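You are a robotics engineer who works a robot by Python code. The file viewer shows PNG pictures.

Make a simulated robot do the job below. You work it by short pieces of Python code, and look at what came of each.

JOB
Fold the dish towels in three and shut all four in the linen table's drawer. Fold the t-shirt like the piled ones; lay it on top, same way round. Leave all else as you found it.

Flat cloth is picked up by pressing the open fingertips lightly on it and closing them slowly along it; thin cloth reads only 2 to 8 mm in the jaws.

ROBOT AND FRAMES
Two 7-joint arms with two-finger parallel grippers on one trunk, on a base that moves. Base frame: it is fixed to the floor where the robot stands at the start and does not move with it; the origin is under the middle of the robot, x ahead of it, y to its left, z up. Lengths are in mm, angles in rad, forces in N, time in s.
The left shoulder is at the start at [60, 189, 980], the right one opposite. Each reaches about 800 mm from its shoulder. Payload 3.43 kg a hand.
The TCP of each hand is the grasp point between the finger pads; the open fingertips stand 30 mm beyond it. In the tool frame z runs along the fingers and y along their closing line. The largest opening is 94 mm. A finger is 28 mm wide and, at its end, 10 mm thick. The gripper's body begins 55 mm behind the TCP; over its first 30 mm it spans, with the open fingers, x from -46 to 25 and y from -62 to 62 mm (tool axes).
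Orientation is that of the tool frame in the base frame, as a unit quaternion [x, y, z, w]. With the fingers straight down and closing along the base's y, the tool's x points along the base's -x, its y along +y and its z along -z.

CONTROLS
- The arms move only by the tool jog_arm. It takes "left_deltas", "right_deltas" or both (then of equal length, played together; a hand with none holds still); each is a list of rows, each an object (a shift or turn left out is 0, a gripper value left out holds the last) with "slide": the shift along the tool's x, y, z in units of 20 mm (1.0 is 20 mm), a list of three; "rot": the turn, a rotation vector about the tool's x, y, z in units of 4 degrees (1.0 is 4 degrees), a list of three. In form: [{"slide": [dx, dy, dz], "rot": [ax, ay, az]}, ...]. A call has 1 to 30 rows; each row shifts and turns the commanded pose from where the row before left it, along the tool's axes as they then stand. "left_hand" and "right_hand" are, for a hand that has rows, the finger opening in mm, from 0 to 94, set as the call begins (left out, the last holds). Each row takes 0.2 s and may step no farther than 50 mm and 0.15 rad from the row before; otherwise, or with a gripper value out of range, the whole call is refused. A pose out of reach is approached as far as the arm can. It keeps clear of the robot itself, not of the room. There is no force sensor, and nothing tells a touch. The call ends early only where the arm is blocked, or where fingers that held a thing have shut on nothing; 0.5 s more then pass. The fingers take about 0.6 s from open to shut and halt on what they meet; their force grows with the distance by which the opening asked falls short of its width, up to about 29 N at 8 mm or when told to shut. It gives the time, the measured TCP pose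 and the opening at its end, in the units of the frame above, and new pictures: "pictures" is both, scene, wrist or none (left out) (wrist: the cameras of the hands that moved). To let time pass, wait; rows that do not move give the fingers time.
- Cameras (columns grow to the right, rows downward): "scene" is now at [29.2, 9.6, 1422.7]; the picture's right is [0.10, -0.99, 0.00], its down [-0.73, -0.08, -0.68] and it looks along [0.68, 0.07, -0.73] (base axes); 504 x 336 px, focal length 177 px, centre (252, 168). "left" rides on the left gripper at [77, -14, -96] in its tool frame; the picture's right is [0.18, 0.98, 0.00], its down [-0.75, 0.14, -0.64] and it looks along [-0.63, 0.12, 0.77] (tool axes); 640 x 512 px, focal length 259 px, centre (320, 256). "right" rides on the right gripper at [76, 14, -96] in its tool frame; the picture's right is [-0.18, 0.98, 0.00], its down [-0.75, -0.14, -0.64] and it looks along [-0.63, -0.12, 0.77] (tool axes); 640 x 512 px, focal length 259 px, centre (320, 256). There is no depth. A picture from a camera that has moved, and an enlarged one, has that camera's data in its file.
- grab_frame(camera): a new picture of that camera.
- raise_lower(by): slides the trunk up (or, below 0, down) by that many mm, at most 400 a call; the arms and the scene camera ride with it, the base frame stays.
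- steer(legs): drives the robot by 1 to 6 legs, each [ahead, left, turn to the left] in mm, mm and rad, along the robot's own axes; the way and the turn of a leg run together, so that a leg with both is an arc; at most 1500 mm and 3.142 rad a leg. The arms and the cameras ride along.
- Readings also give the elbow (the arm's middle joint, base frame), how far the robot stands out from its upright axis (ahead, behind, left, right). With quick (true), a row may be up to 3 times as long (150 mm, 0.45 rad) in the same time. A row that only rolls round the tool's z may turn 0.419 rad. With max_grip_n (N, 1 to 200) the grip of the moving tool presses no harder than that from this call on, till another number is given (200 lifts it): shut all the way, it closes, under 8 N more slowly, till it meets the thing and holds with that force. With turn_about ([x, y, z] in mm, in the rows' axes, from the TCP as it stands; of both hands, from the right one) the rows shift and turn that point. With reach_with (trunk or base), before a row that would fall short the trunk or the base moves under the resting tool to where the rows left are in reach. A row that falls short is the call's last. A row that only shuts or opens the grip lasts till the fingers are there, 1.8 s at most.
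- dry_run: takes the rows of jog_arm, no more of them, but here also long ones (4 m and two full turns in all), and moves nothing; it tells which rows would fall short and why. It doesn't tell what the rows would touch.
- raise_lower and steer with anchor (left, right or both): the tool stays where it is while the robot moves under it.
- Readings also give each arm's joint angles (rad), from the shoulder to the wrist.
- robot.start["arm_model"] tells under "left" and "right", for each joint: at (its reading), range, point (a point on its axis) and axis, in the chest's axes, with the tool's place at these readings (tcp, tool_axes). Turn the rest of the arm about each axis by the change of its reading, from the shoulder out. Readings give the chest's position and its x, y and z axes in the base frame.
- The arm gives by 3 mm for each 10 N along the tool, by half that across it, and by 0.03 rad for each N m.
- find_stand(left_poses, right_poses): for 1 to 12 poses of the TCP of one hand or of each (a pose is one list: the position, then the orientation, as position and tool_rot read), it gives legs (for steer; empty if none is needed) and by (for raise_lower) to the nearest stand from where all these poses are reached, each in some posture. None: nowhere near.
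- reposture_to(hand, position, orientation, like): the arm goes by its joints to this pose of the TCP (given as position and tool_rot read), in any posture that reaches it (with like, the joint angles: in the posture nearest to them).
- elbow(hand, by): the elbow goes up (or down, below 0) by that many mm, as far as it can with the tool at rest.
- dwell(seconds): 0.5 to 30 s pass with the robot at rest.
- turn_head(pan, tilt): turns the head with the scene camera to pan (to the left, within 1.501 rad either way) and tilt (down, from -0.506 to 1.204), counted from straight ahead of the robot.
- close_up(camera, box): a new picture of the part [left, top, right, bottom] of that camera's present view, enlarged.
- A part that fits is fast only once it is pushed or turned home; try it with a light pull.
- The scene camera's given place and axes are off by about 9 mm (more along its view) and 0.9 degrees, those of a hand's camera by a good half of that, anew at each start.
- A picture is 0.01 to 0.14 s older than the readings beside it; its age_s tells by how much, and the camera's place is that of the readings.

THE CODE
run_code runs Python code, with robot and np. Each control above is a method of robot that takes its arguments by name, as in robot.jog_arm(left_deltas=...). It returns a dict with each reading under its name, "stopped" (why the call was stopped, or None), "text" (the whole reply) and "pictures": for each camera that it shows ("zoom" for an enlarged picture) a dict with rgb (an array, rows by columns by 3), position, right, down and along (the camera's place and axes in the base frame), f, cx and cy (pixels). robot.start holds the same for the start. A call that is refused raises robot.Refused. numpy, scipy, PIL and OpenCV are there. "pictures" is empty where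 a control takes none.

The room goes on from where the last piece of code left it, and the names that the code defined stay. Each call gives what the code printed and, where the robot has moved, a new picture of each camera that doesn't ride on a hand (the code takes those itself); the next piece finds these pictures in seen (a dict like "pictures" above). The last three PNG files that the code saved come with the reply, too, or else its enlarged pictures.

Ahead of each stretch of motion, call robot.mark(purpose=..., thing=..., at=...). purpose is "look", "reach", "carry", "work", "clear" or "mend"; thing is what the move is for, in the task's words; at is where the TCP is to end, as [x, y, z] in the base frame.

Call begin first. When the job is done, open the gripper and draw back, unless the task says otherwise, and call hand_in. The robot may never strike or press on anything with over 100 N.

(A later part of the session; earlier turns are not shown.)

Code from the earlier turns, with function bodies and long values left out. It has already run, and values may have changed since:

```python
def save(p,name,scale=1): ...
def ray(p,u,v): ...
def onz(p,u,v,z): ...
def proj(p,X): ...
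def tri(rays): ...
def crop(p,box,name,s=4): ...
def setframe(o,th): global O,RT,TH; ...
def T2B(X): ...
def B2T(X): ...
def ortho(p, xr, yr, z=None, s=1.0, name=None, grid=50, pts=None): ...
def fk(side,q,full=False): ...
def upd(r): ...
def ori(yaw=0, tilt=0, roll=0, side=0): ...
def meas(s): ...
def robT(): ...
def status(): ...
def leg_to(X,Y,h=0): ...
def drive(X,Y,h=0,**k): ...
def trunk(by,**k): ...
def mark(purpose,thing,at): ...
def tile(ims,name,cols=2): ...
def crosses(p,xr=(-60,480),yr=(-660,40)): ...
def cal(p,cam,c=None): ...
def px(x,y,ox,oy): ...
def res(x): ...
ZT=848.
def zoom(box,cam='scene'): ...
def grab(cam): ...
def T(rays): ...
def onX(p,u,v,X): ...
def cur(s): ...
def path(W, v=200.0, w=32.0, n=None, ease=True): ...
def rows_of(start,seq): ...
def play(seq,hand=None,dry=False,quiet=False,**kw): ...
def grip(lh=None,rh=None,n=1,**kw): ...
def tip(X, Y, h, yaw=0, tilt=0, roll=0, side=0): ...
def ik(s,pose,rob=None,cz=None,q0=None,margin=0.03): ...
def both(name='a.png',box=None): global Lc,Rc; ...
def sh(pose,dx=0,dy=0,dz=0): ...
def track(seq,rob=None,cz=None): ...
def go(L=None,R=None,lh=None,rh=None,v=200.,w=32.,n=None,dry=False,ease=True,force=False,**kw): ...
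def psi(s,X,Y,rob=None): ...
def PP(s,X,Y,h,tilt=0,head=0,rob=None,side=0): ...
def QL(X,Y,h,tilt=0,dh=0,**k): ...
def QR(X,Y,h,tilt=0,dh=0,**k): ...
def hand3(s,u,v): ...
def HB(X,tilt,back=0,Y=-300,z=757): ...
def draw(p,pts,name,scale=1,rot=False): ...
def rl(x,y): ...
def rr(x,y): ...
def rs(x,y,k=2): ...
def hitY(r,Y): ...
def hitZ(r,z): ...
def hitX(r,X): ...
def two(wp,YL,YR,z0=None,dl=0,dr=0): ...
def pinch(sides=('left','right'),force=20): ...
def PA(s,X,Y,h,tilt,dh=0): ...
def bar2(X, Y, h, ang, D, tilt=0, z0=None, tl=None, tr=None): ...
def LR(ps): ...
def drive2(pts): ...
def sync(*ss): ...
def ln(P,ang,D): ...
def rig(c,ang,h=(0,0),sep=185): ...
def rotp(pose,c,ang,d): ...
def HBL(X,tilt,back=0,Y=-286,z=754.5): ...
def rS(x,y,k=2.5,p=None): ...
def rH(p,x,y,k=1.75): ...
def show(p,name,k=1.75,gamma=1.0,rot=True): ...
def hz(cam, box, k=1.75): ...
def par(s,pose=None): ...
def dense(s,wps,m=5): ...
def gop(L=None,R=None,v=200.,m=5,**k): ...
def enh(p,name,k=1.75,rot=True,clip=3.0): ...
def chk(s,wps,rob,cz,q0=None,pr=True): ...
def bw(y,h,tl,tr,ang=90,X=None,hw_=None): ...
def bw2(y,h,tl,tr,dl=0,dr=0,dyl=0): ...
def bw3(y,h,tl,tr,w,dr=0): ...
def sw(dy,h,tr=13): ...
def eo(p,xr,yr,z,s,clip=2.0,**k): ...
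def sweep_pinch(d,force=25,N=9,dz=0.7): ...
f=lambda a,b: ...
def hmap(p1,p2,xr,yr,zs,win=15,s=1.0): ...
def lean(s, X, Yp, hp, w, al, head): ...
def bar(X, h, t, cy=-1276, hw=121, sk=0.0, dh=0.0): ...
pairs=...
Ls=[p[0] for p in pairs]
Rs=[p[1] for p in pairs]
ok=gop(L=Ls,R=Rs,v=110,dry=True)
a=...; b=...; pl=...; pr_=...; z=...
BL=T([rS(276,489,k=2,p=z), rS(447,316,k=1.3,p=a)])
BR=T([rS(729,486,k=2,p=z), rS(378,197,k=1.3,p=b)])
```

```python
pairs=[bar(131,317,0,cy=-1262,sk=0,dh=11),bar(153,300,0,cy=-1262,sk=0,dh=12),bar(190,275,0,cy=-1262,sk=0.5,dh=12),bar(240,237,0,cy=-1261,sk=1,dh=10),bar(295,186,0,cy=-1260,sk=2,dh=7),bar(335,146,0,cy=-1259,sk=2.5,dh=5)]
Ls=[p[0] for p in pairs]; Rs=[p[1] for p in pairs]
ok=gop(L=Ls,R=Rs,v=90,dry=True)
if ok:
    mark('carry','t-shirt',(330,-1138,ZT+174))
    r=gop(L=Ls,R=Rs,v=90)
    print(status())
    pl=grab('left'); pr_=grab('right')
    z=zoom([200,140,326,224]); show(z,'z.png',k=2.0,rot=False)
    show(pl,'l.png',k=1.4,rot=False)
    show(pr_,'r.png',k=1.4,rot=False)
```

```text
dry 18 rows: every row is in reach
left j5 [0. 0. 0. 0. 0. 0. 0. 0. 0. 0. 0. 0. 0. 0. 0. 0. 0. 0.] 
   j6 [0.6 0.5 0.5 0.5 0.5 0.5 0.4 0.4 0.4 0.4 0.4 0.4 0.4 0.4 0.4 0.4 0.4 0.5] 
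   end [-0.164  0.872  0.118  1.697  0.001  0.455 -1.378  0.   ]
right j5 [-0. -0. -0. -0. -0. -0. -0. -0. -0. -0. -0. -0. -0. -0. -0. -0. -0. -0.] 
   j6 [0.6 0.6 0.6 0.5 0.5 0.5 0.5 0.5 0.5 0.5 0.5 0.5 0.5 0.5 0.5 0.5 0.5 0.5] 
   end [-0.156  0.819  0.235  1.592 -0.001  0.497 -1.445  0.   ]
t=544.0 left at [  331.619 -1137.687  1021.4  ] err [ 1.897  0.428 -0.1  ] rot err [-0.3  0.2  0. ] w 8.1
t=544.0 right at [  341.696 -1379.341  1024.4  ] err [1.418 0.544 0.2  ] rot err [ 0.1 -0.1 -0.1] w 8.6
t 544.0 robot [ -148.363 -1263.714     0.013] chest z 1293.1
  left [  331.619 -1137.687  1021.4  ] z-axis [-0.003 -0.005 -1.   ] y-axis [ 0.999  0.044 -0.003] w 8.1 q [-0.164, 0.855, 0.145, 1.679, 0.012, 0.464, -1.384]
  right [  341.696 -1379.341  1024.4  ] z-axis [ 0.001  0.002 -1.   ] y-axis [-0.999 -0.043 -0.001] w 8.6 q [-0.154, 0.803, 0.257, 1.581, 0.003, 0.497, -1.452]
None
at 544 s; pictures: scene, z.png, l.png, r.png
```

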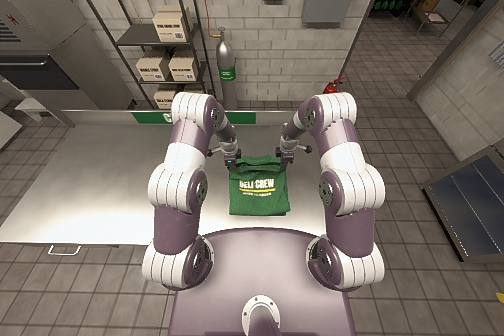

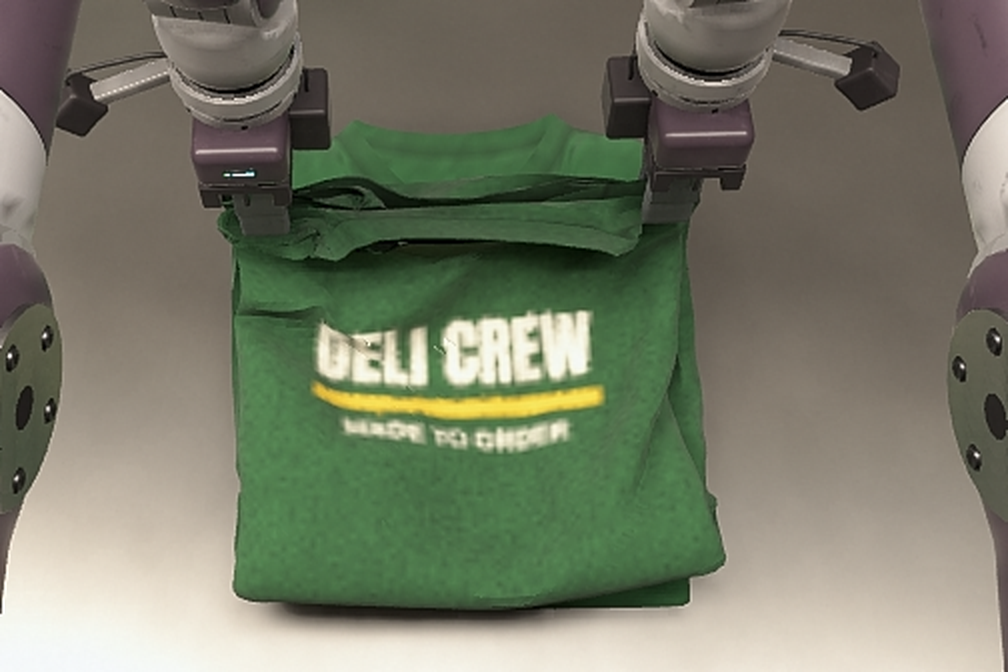

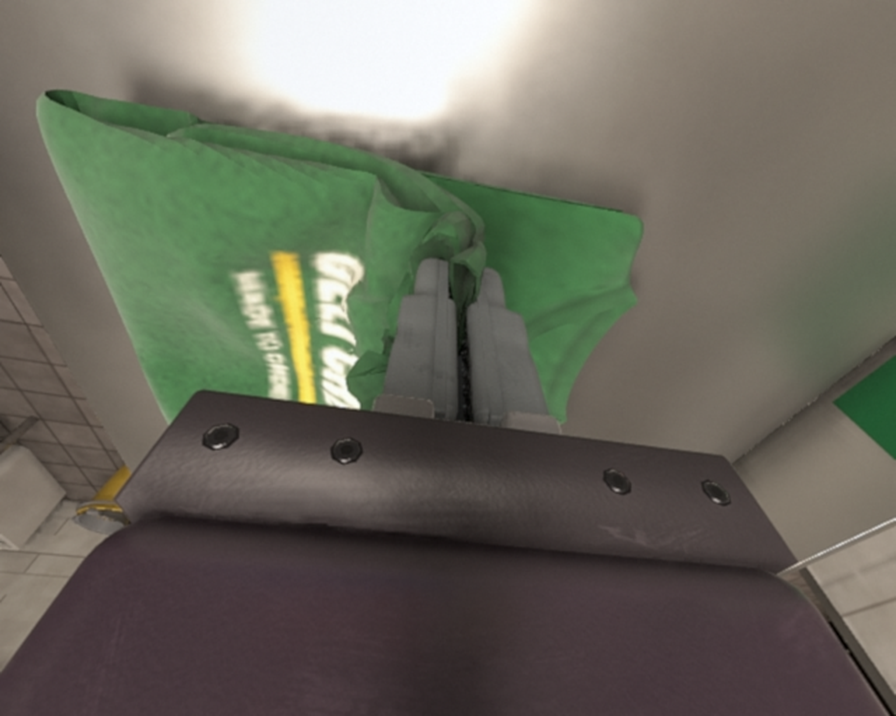

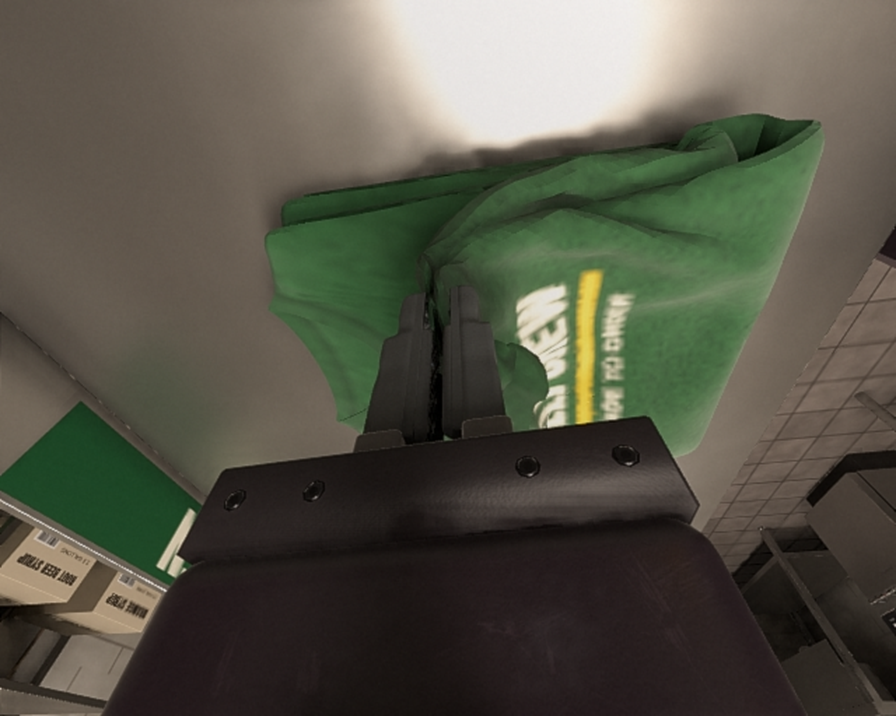

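```python
print('NL',T([rS(236,594,k=2,p=z), rS(40,98,k=1.4,p=pl)]))
print('NR',T([rS(724,563,k=2,p=z), rS(821,123,k=1.4,p=pr_)]))
print('pile FL',hitZ(rS(641,219,k=1.4,p=pl),885),'FR',hitZ(rS(266,238,k=1.4,p=pr_),885))
a=zoom([10,40,250,232],'left'); show(a,'l.png',k=1.4,rot=False)
b=zoom([400,50,600,210],'right'); show(b,'r.png',k=1.4,rot=False)
```

```text
NL (array([  126.992, -1129.082,   908.193]), array([1.8, 1.8]))
NR (array([  147.433, -1411.181,   914.714]), array([0.1, 0.1]))
pile FL [  447.845 -1121.761   885.   ] FR [  462.648 -1388.451   885.   ]
at 544 s; pictures: l.png, r.png
```

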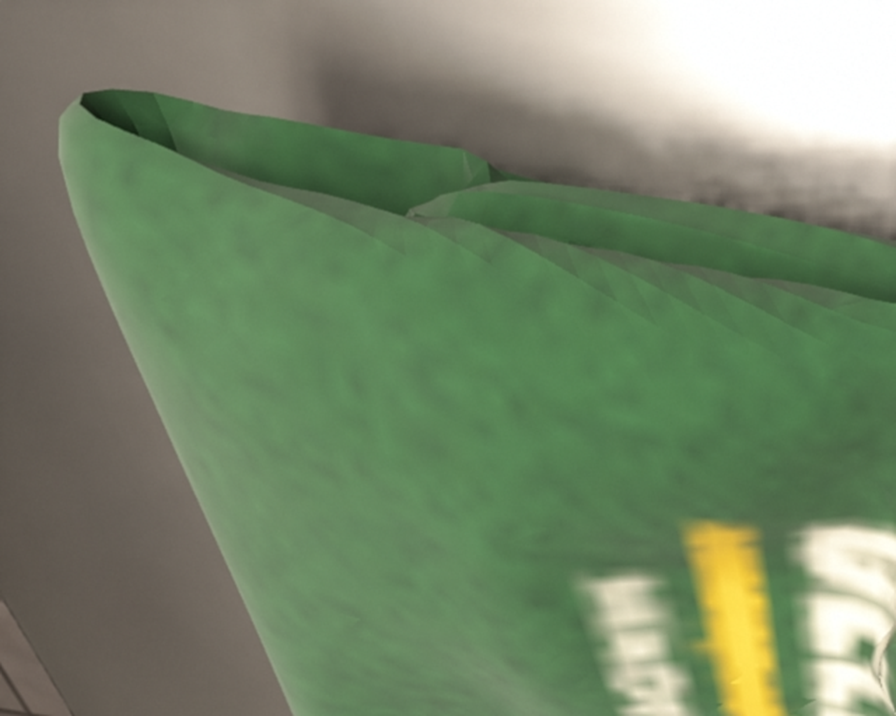

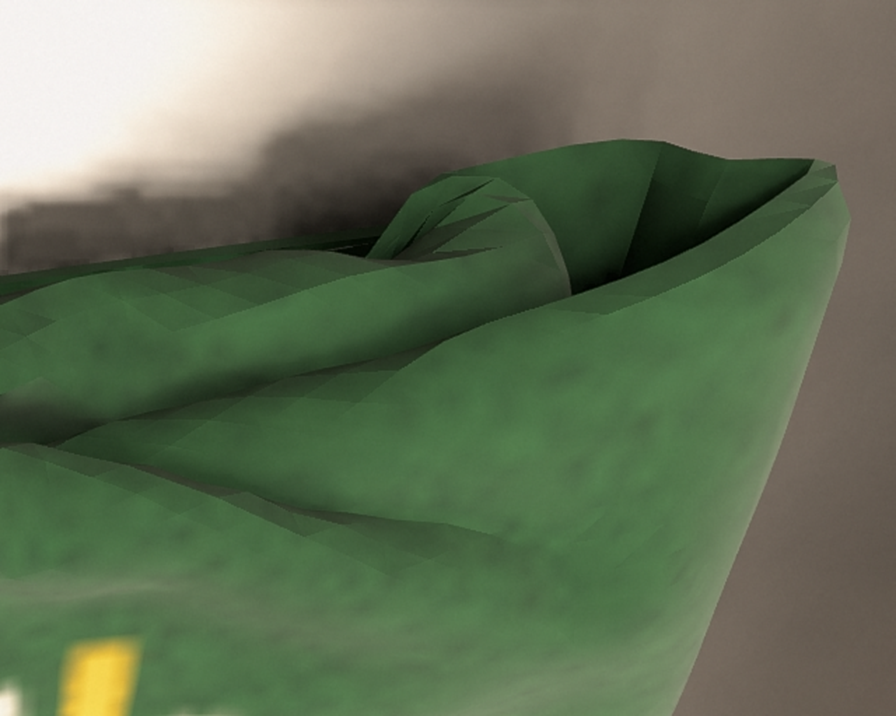

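```python
Ls=[(372,-1136,100,-2,-87),(400,-1135,66,-5,-86),(412,-1134,56,-6,-86)]
Rs=[(385,-1378,102,-2,93),(416,-1377,67,-5,94),(428,-1376,56,-6,94)]
ok=gop(L=Ls,R=Rs,v=70,dry=True)
if ok:
    mark('carry','t-shirt',(415,-1134,ZT+86))
    r=gop(L=Ls,R=Rs,v=70)
    print(status())
    pl=grab('left'); pr_=grab('right')
    z=zoom([200,140,326,224]); show(z,'z.png',k=2.0,rot=False)
    show(pl,'l.png',k=1.4,rot=False)
    show(pr_,'r.png',k=1.4,rot=False)
```

```text
dry 11 rows: every row is in reach
left j5 [0. 0. 0. 0. 0. 0. 0. 0. 0. 0. 0.] 
   j6 [0.5 0.5 0.5 0.5 0.6 0.6 0.6 0.7 0.8 0.8 0.9] 
   end [-0.131  1.421 -0.035  1.008  0.001  0.853 -1.383  0.   ]
right j5 [-0. -0. -0. -0. -0. -0. -0. -0. -0. -0. -0.] 
   j6 [0.5 0.5 0.6 0.6 0.6 0.7 0.7 0.8 0.8 0.9 0.9] 
   end [-0.135  1.462  0.008  0.843 -0.     0.934 -1.493  0.   ]
t=546.9 left at [  416.055 -1134.6     935.9  ] err [ 0.942 -0.228  1.829] rot err [-0.3  0.2 -0.1] w 8.6
t=546.9 right at [  431.809 -1374.834   932.5  ] err [0.707 0.707 0.868] rot err [ 0.1  0.1 -0.3] w 8.8
t 546.9 robot [ -148.363 -1263.714     0.013] chest z 1293.2
  left [  416.055 -1134.6     935.9  ] z-axis [-0.107  0.008 -0.994] y-axis [ 0.992  0.068 -0.107] w 8.6 q [-0.131, 1.408, -0.024, 1.005, 0.007, 0.859, -1.386]
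  right [  431.809 -1374.834   932.5  ] z-axis [-0.104 -0.013 -0.994] y-axis [-0.992 -0.064  0.105] w 8.8 q [-0.134, 1.445, 0.021, 0.846, 0.002, 0.93, -1.492]
None
at 547 s; pictures: scene, z.png, l.png, r.png
```

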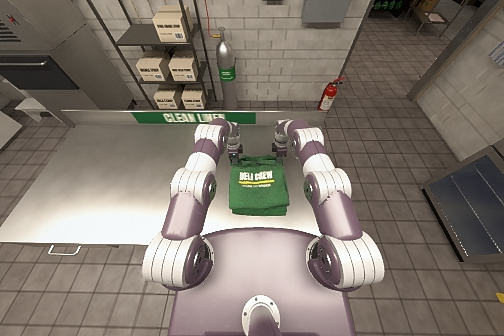

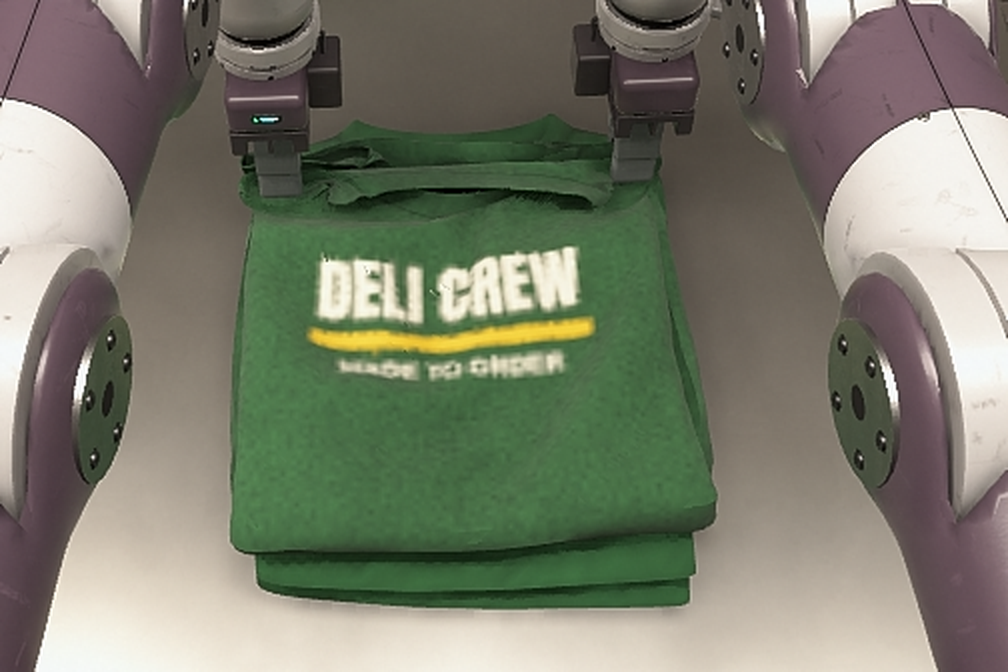

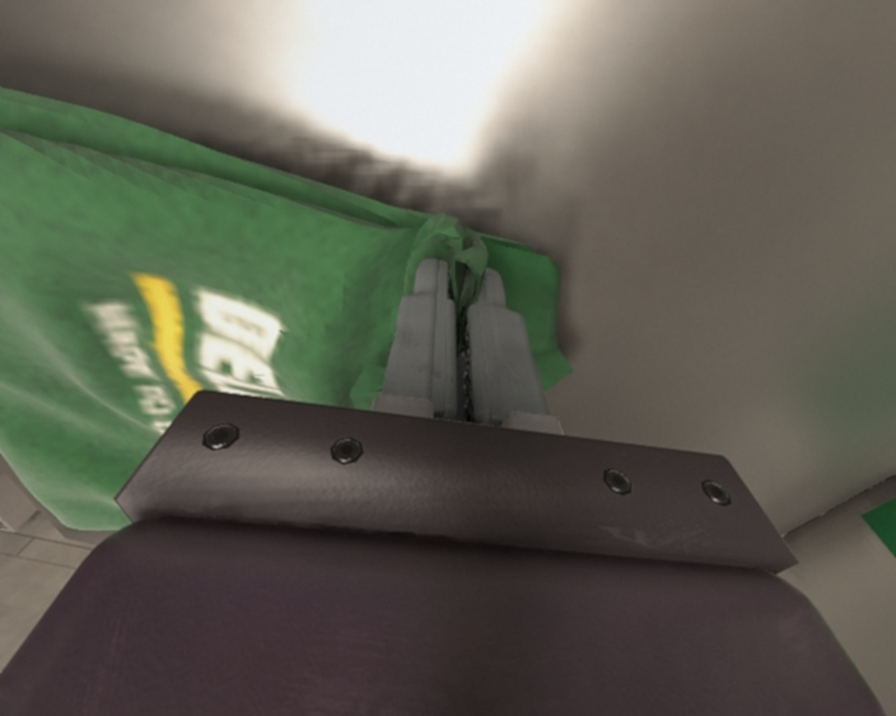

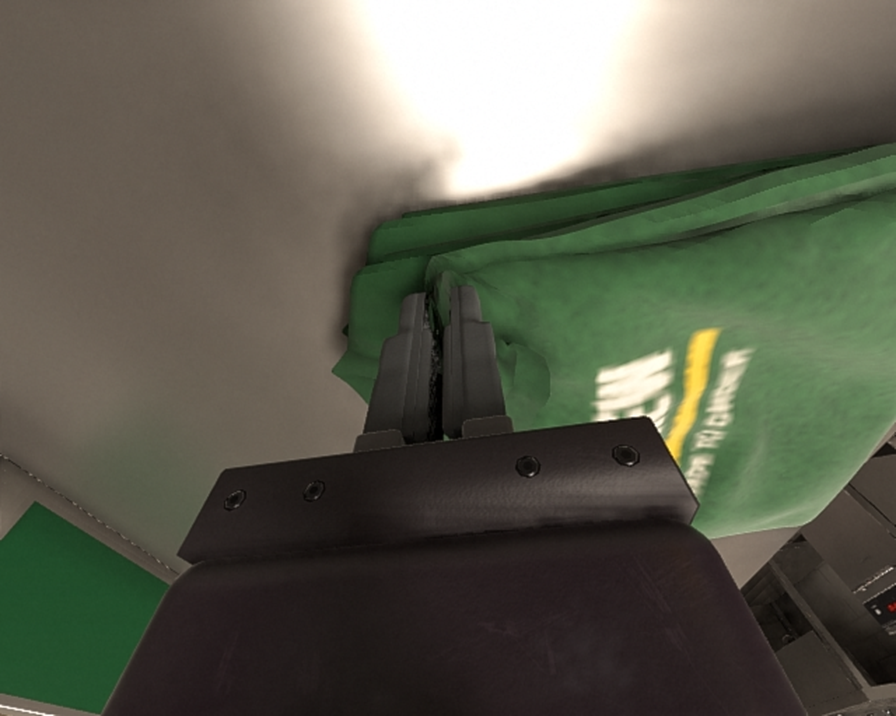

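```python
for zz in (900,910,920):
    print(zz,'NL',hitZ(rS(232,545,k=2,p=z),zz).round(),'NR',hitZ(rS(716,520,k=2,p=z),zz).round(),'mid',hitZ(rS(470,548,k=2,p=z),zz).round())
print('NL tri',T([rS(232,545,k=2,p=z), rS(803,527,k=1.4,p=pr_)]))
print('NR tri',T([rS(716,520,k=2,p=z), rS(68,527,k=1.4,p=pl)]))
print('pile',hitZ(rS(258,583,k=2,p=z),888).round(),hitZ(rS(695,572,k=2,p=z),888).round())
print('pile FL',hitZ(rS(555,261,k=1.4,p=pl),885),'FR',hitZ(rS(356,270,k=1.4,p=pr_),885))
z2=zoom([225,148,289,176]); show(z2,'z.png',k=2.4,rot=False)
a=zoom([220,120,440,296],'left'); show(a,'l.png',k=1.4,rot=False)
b=zoom([215,140,435,316],'right'); show(b,'r.png',k=1.4,rot=False)
```

```text
900 NL [  158. -1121.   900.] NR [  179. -1412.   900.] mid [  159. -1264.   900.]
910 NL [  155. -1123.   910.] NR [  175. -1410.   910.] mid [  155. -1264.   910.]
920 NL [  152. -1124.   920.] NR [  171. -1408.   920.] mid [  152. -1263.   920.]
NL tri (array([  155.068, -1121.595,   916.152]), array([2.8, 2.8]))
NR tri (array([  173.936, -1410.317,   924.666]), array([5., 5.]))
pile [  139. -1137.   888.] [  150. -1399.   888.]
pile FL [  450.104 -1120.185   885.   ] FR [  462.708 -1393.925   885.   ]
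at 547 s; pictures: z.png, l.png, r.png
```

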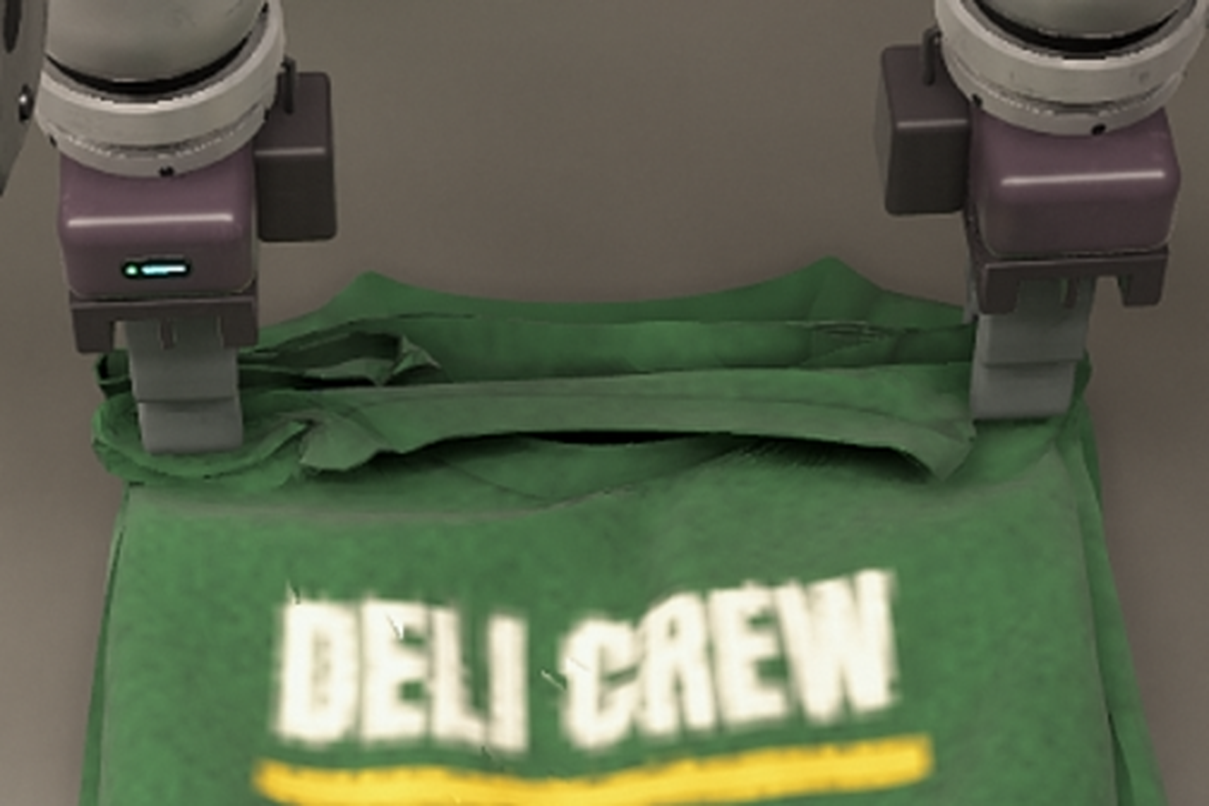

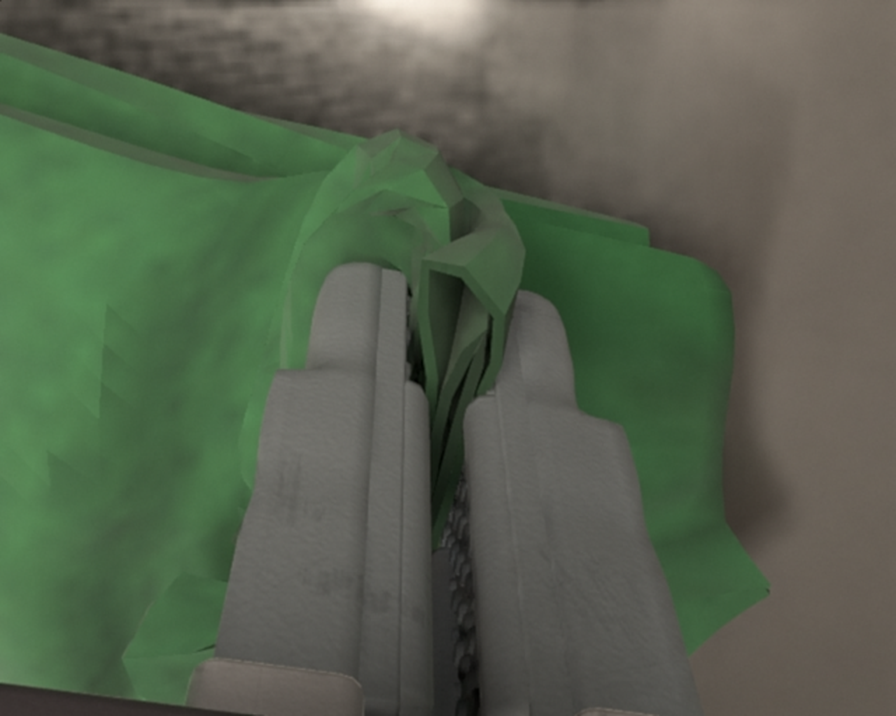

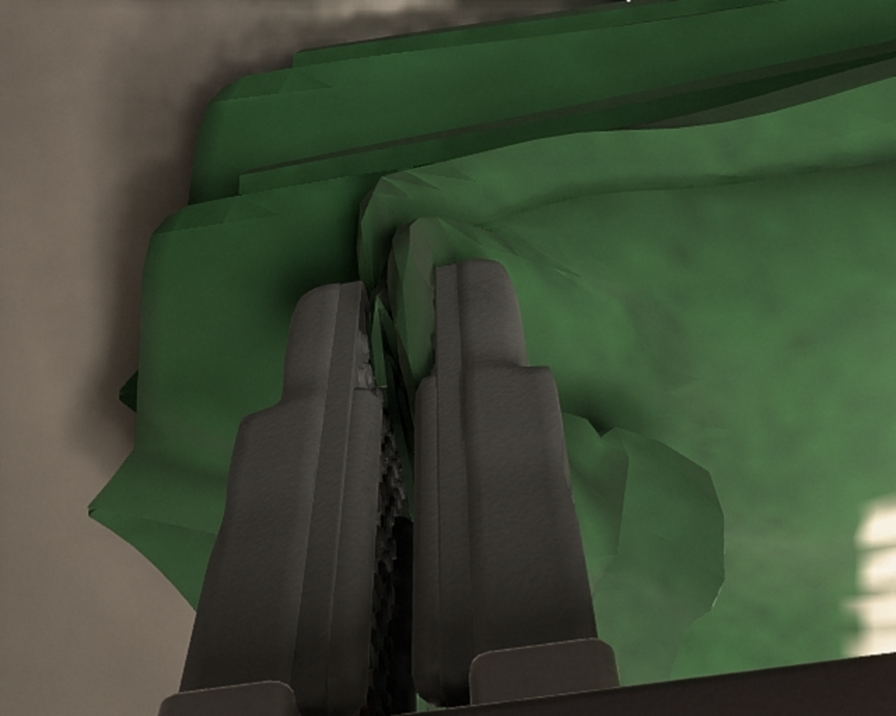

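```python
mark('clear','t-shirt',(440,-1134,ZT+97))
r=gop(L=[(413,-1134,63,-5,-86)],R=[(429,-1376,63,-5,94)],v=40)
r=gop(L=[(426,-1133,66,-3,-86),(444,-1132,67,-1,-86)],R=[(442,-1375,66,-3,94),(458,-1374,67,-1,94)],v=45,lh=34,rh=34)
print(status())
pl=grab('left'); pr_=grab('right')
z=zoom([218,140,296,192]); show(z,'z.png',k=2.2,rot=False)
a=zoom([190,110,450,318],'left'); show(a,'l.png',k=1.4,rot=False)
b=zoom([190,120,450,328],'right'); show(b,'r.png',k=1.4,rot=False)
```

```text
t=548.1 left at [  417.466 -1134.009   941.4  ] err [1.87  0.301 0.318] rot err [-0.2  0.2  0. ] w 8.3
t=548.1 right at [  433.111 -1374.438   938.6  ] err [ 1.524  1.18  -0.066] rot err [ 0.1  0.2 -0.2] w 8.6
t=550.2 left at [  446.606 -1132.309   944.6  ] err [ 2.086 -0.252 -0.433] rot err [-0.1 -0.1 -0.1] w 34.3
t=550.2 right at [  459.451 -1373.059   942.3  ] err [ 0.933  0.866 -0.411] rot err [ 0.   0.1 -0.2] w 33.8
t 550.2 robot [ -148.363 -1263.714     0.013] chest z 1293.0
  left [  446.606 -1132.309   944.6  ] z-axis [-0.015  0.001 -1.   ] y-axis [ 0.998  0.069 -0.015] w 34.3 q [-0.122, 1.421, -0.042, 0.949, 0.002, 0.824, -1.393]
  right [  459.451 -1373.059   942.3  ] z-axis [-0.019 -0.002 -1.   ] y-axis [-0.998 -0.066  0.019] w 33.8 q [-0.131, 1.461, 0.0, 0.794, -0.002, 0.902, -1.496]
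None
at 550 s; pictures: scene, z.png, l.png, r.png
```

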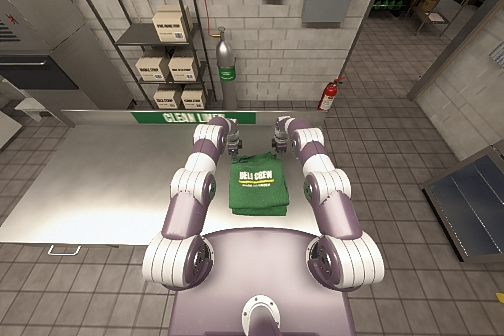

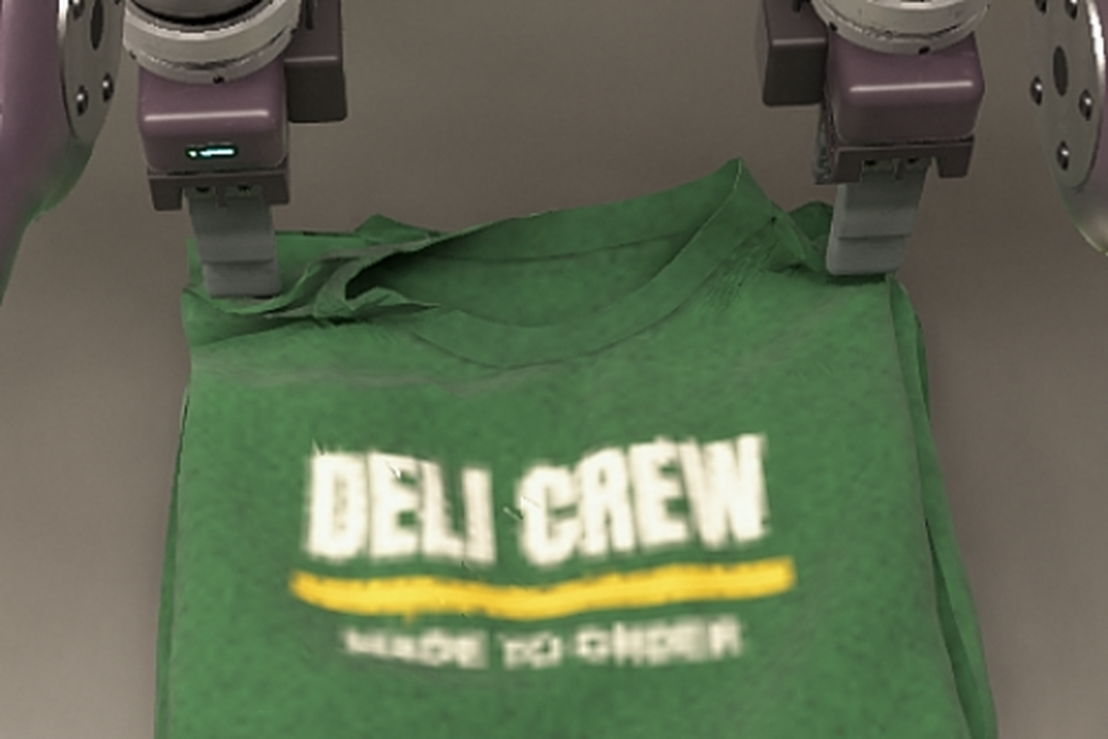

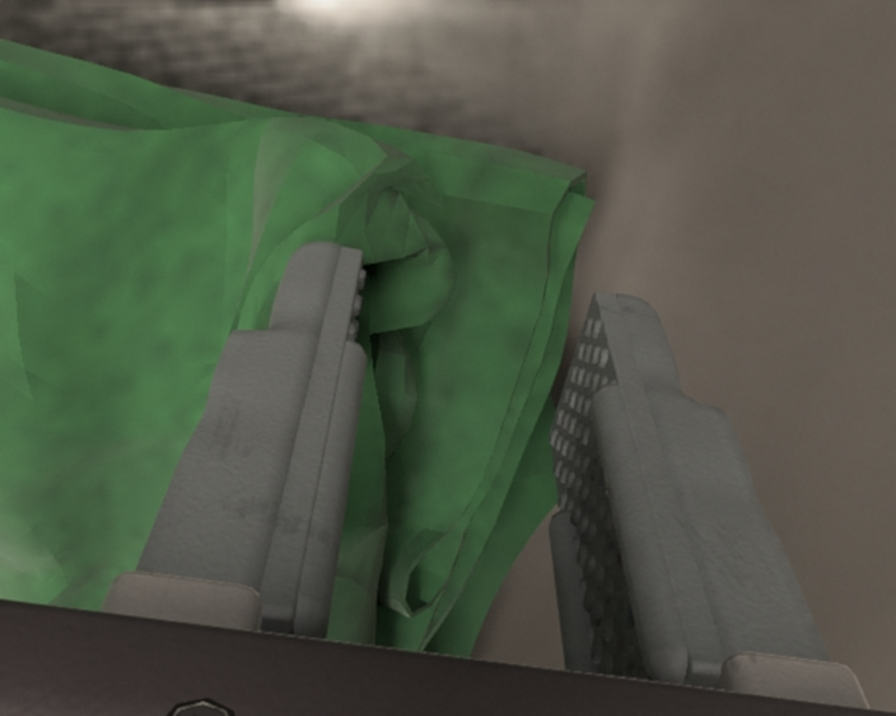

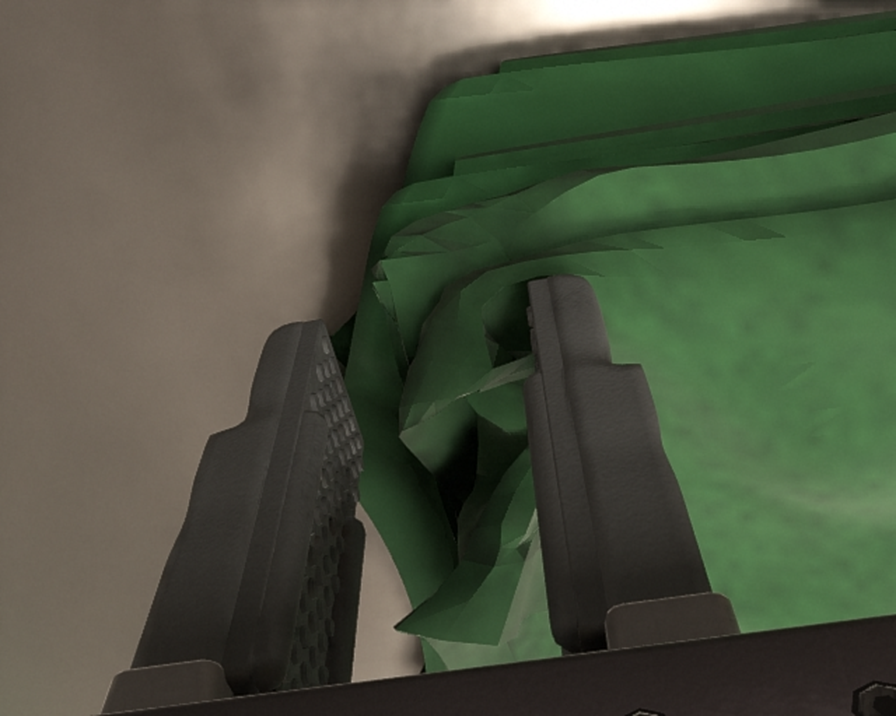

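```python
mark('work','t-shirt',(474,-1132,ZT+96))
r=gop(L=[(459,-1132,66,1,-86),(474,-1132,65,3,-86)],R=[(471,-1373,67,1,94),(484,-1372,67,4,94)],v=40)
print(status())
pl=grab('left'); pr_=grab('right')
z=zoom([212,138,308,222]); show(z,'z.png',k=2.2,rot=False)
a=zoom([150,110,410,318],'left'); show(a,'l.png',k=1.4,rot=False)
b=zoom([220,120,480,328],'right'); show(b,'r.png',k=1.4,rot=False)
```

```text
t=551.7 left at [  474.615 -1131.614   943.5  ] err [2.177 0.225 0.433] rot err [-0.  -0.  -0.1] w 34.3
t=551.7 right at [  483.156 -1371.53    941.9  ] err [ 1.228  0.761 -0.785] rot err [ 0.3 -0.  -0.2] w 33.8
t 551.7 robot [ -148.363 -1263.714     0.013] chest z 1293.0
  left [  474.615 -1131.614   943.5  ] z-axis [ 0.053 -0.006 -0.999] y-axis [0.996 0.069 0.052] w 34.3 q [-0.117, 1.503, -0.079, 0.824, 0.0, 0.836, -1.396]
  right [  483.156 -1371.53    941.9  ] z-axis [ 0.07   0.015 -0.997] y-axis [-0.995 -0.066 -0.07 ] w 33.8 q [-0.126, 1.496, -0.014, 0.738, 0.005, 0.846, -1.504]
None
at 552 s; pictures: scene, z.png, l.png, r.png
```

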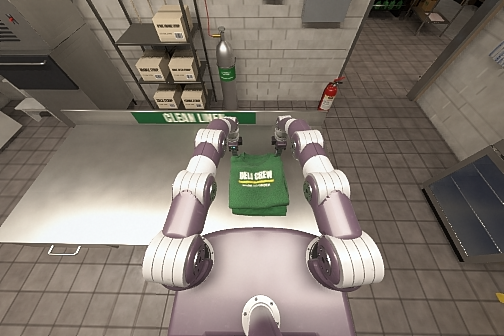

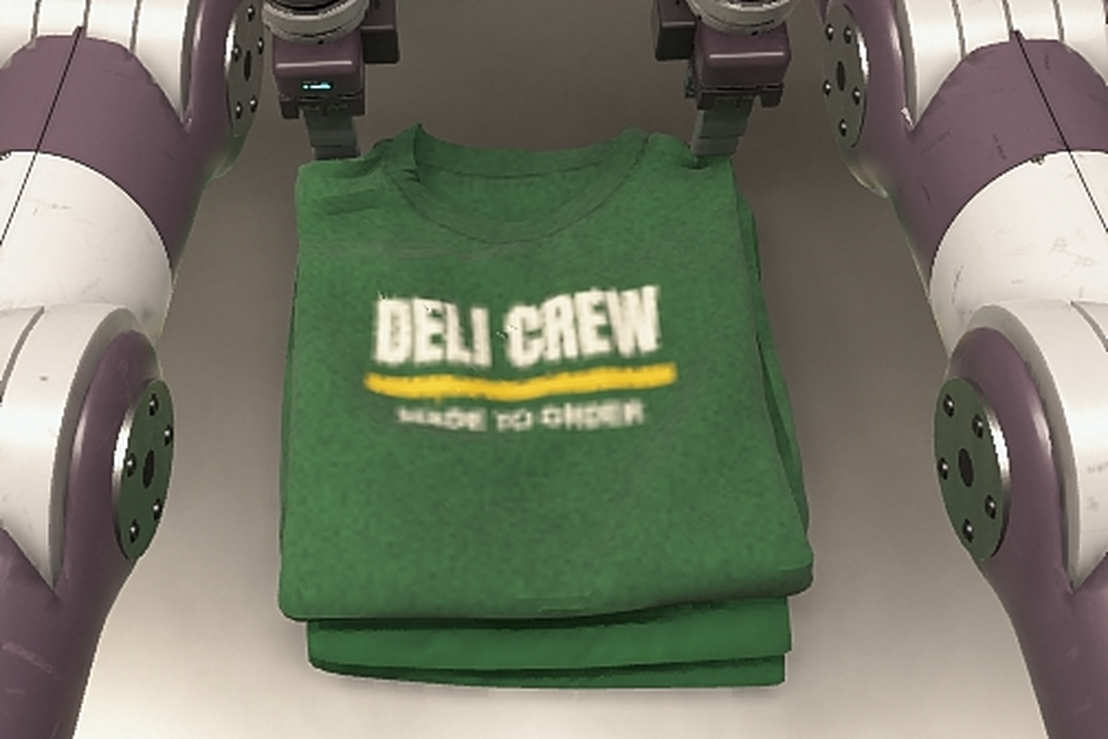

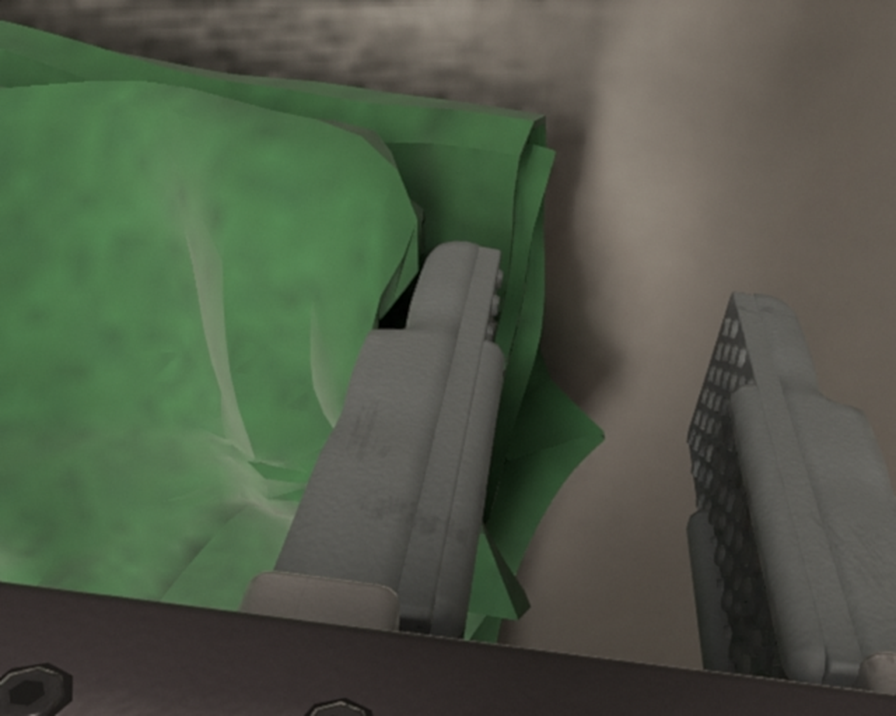

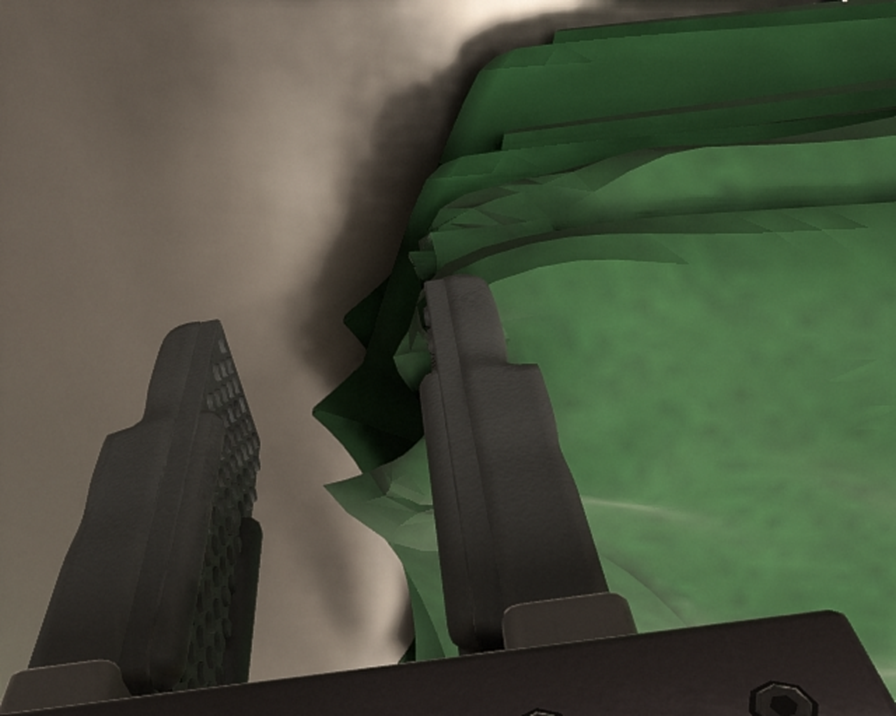

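```python
mark('clear','t-shirt',(470,-1070,ZT+200))
r=gop(L=[(484,-1131,70,5,-86),(492,-1122,100,7,-86),(470,-1070,170,8,-88)],R=[(494,-1372,71,6,94),(501,-1380,100,8,94),(478,-1445,170,8,92)],v=110)
print(status())
pl=grab('left'); pr_=grab('right')
z=zoom([212,138,308,222]); show(z,'z.png',k=2.2,rot=False)
show(pl,'l.png',k=1.4,rot=False)
show(pr_,'r.png',k=1.4,rot=False)
```

```text
t=554.1 left at [  467.28  -1069.475  1048.   ] err [1.455 0.554 0.245] rot err [-0.   0.   0.2] w 34.3
t=554.1 right at [  473.943 -1444.724  1044.5  ] err [ 0.118  0.327 -0.946] rot err [ 0.4  0.  -0.1] w 33.8
t 554.1 robot [ -148.363 -1263.714     0.013] chest z 1293.0
  left [  467.28  -1069.475  1048.   ] z-axis [ 0.139  0.001 -0.99 ] y-axis [0.99  0.038 0.139] w 34.3 q [-0.005, 1.107, -0.003, 1.19, 0.0, 0.707, -1.541]
  right [  473.943 -1444.724  1044.5  ] z-axis [ 0.138  0.008 -0.99 ] y-axis [-0.99  -0.032 -0.139] w 33.8 q [0.003, 1.079, 0.091, 1.108, 0.01, 0.723, -1.602]
None
at 554 s; pictures: scene, z.png, l.png, r.png
```

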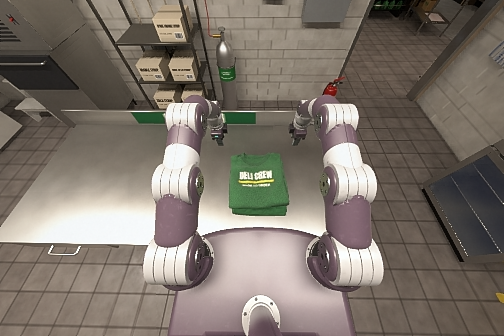

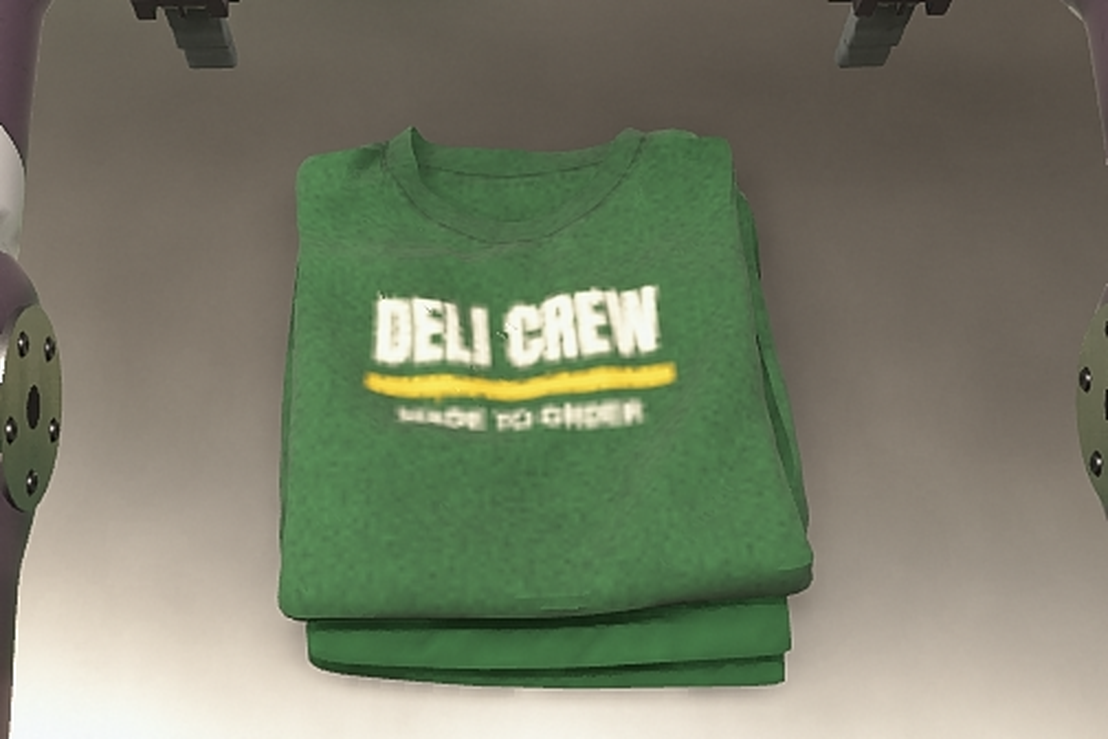

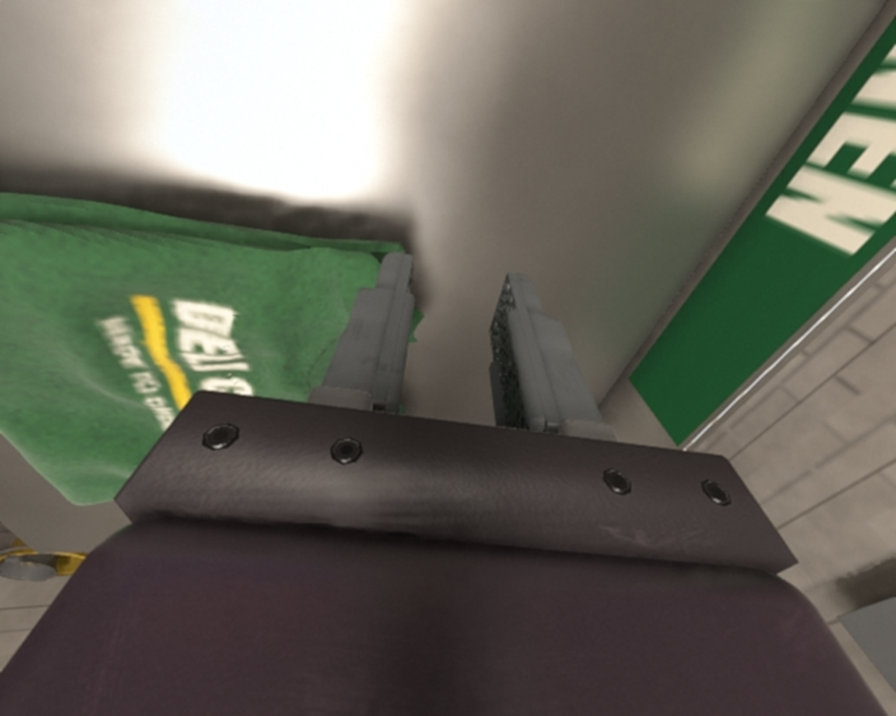

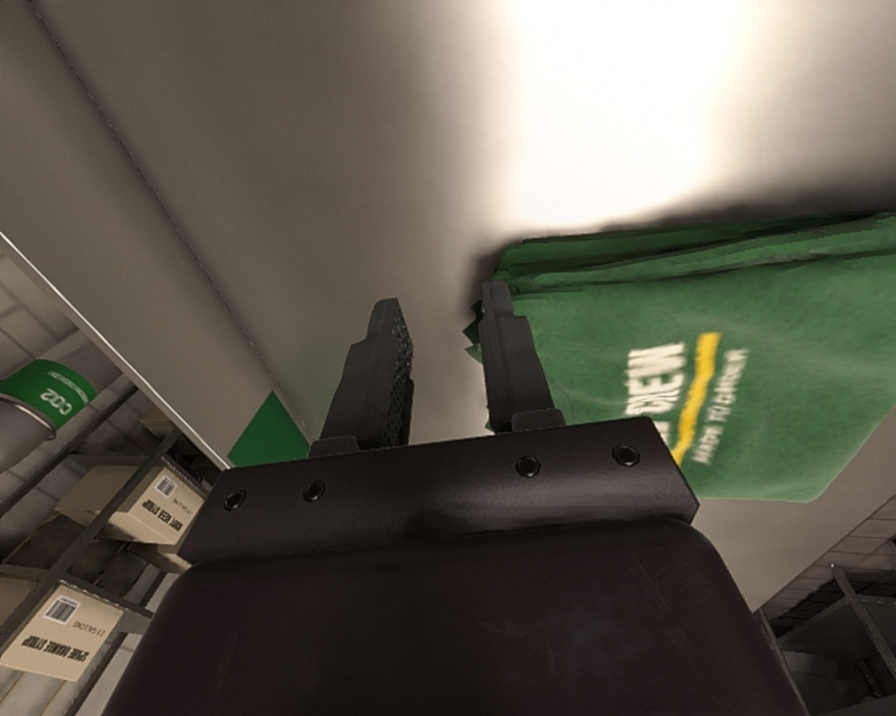

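```python
for nm,uv in [('NL',(283,610)),('NR',(812,580)),('FL',(300,160)),('FR',(730,140)),('cL',(413,127)),('cR',(632,129))]:
    print(nm,hitZ(rS(*uv,k=2.2,p=z),915).round())
print('pile',hitZ(rS(310,660,k=2.2,p=z),888).round(),hitZ(rS(791,648,k=2.2,p=z),888).round())
a=zoom([0,100,320,356],'left'); enh(a,'l.png',k=1.6,rot=False)
b=zoom([320,110,640,366],'right'); enh(b,'r.png',k=1.6,rot=False)
d=zoom([20,225,110,285]); show(d,'d.png',k=1.8,rot=False)
```

```text
NL [  158. -1124.   915.]
NR [  179. -1408.   915.]
FL [  454. -1109.   915.]
FR [  473. -1383.   915.]
cL [  481. -1179.   915.]
cR [  481. -1320.   915.]
pile [  139. -1137.   888.] [  151. -1399.   888.]
at 554 s; pictures: l.png, r.png, d.png
```

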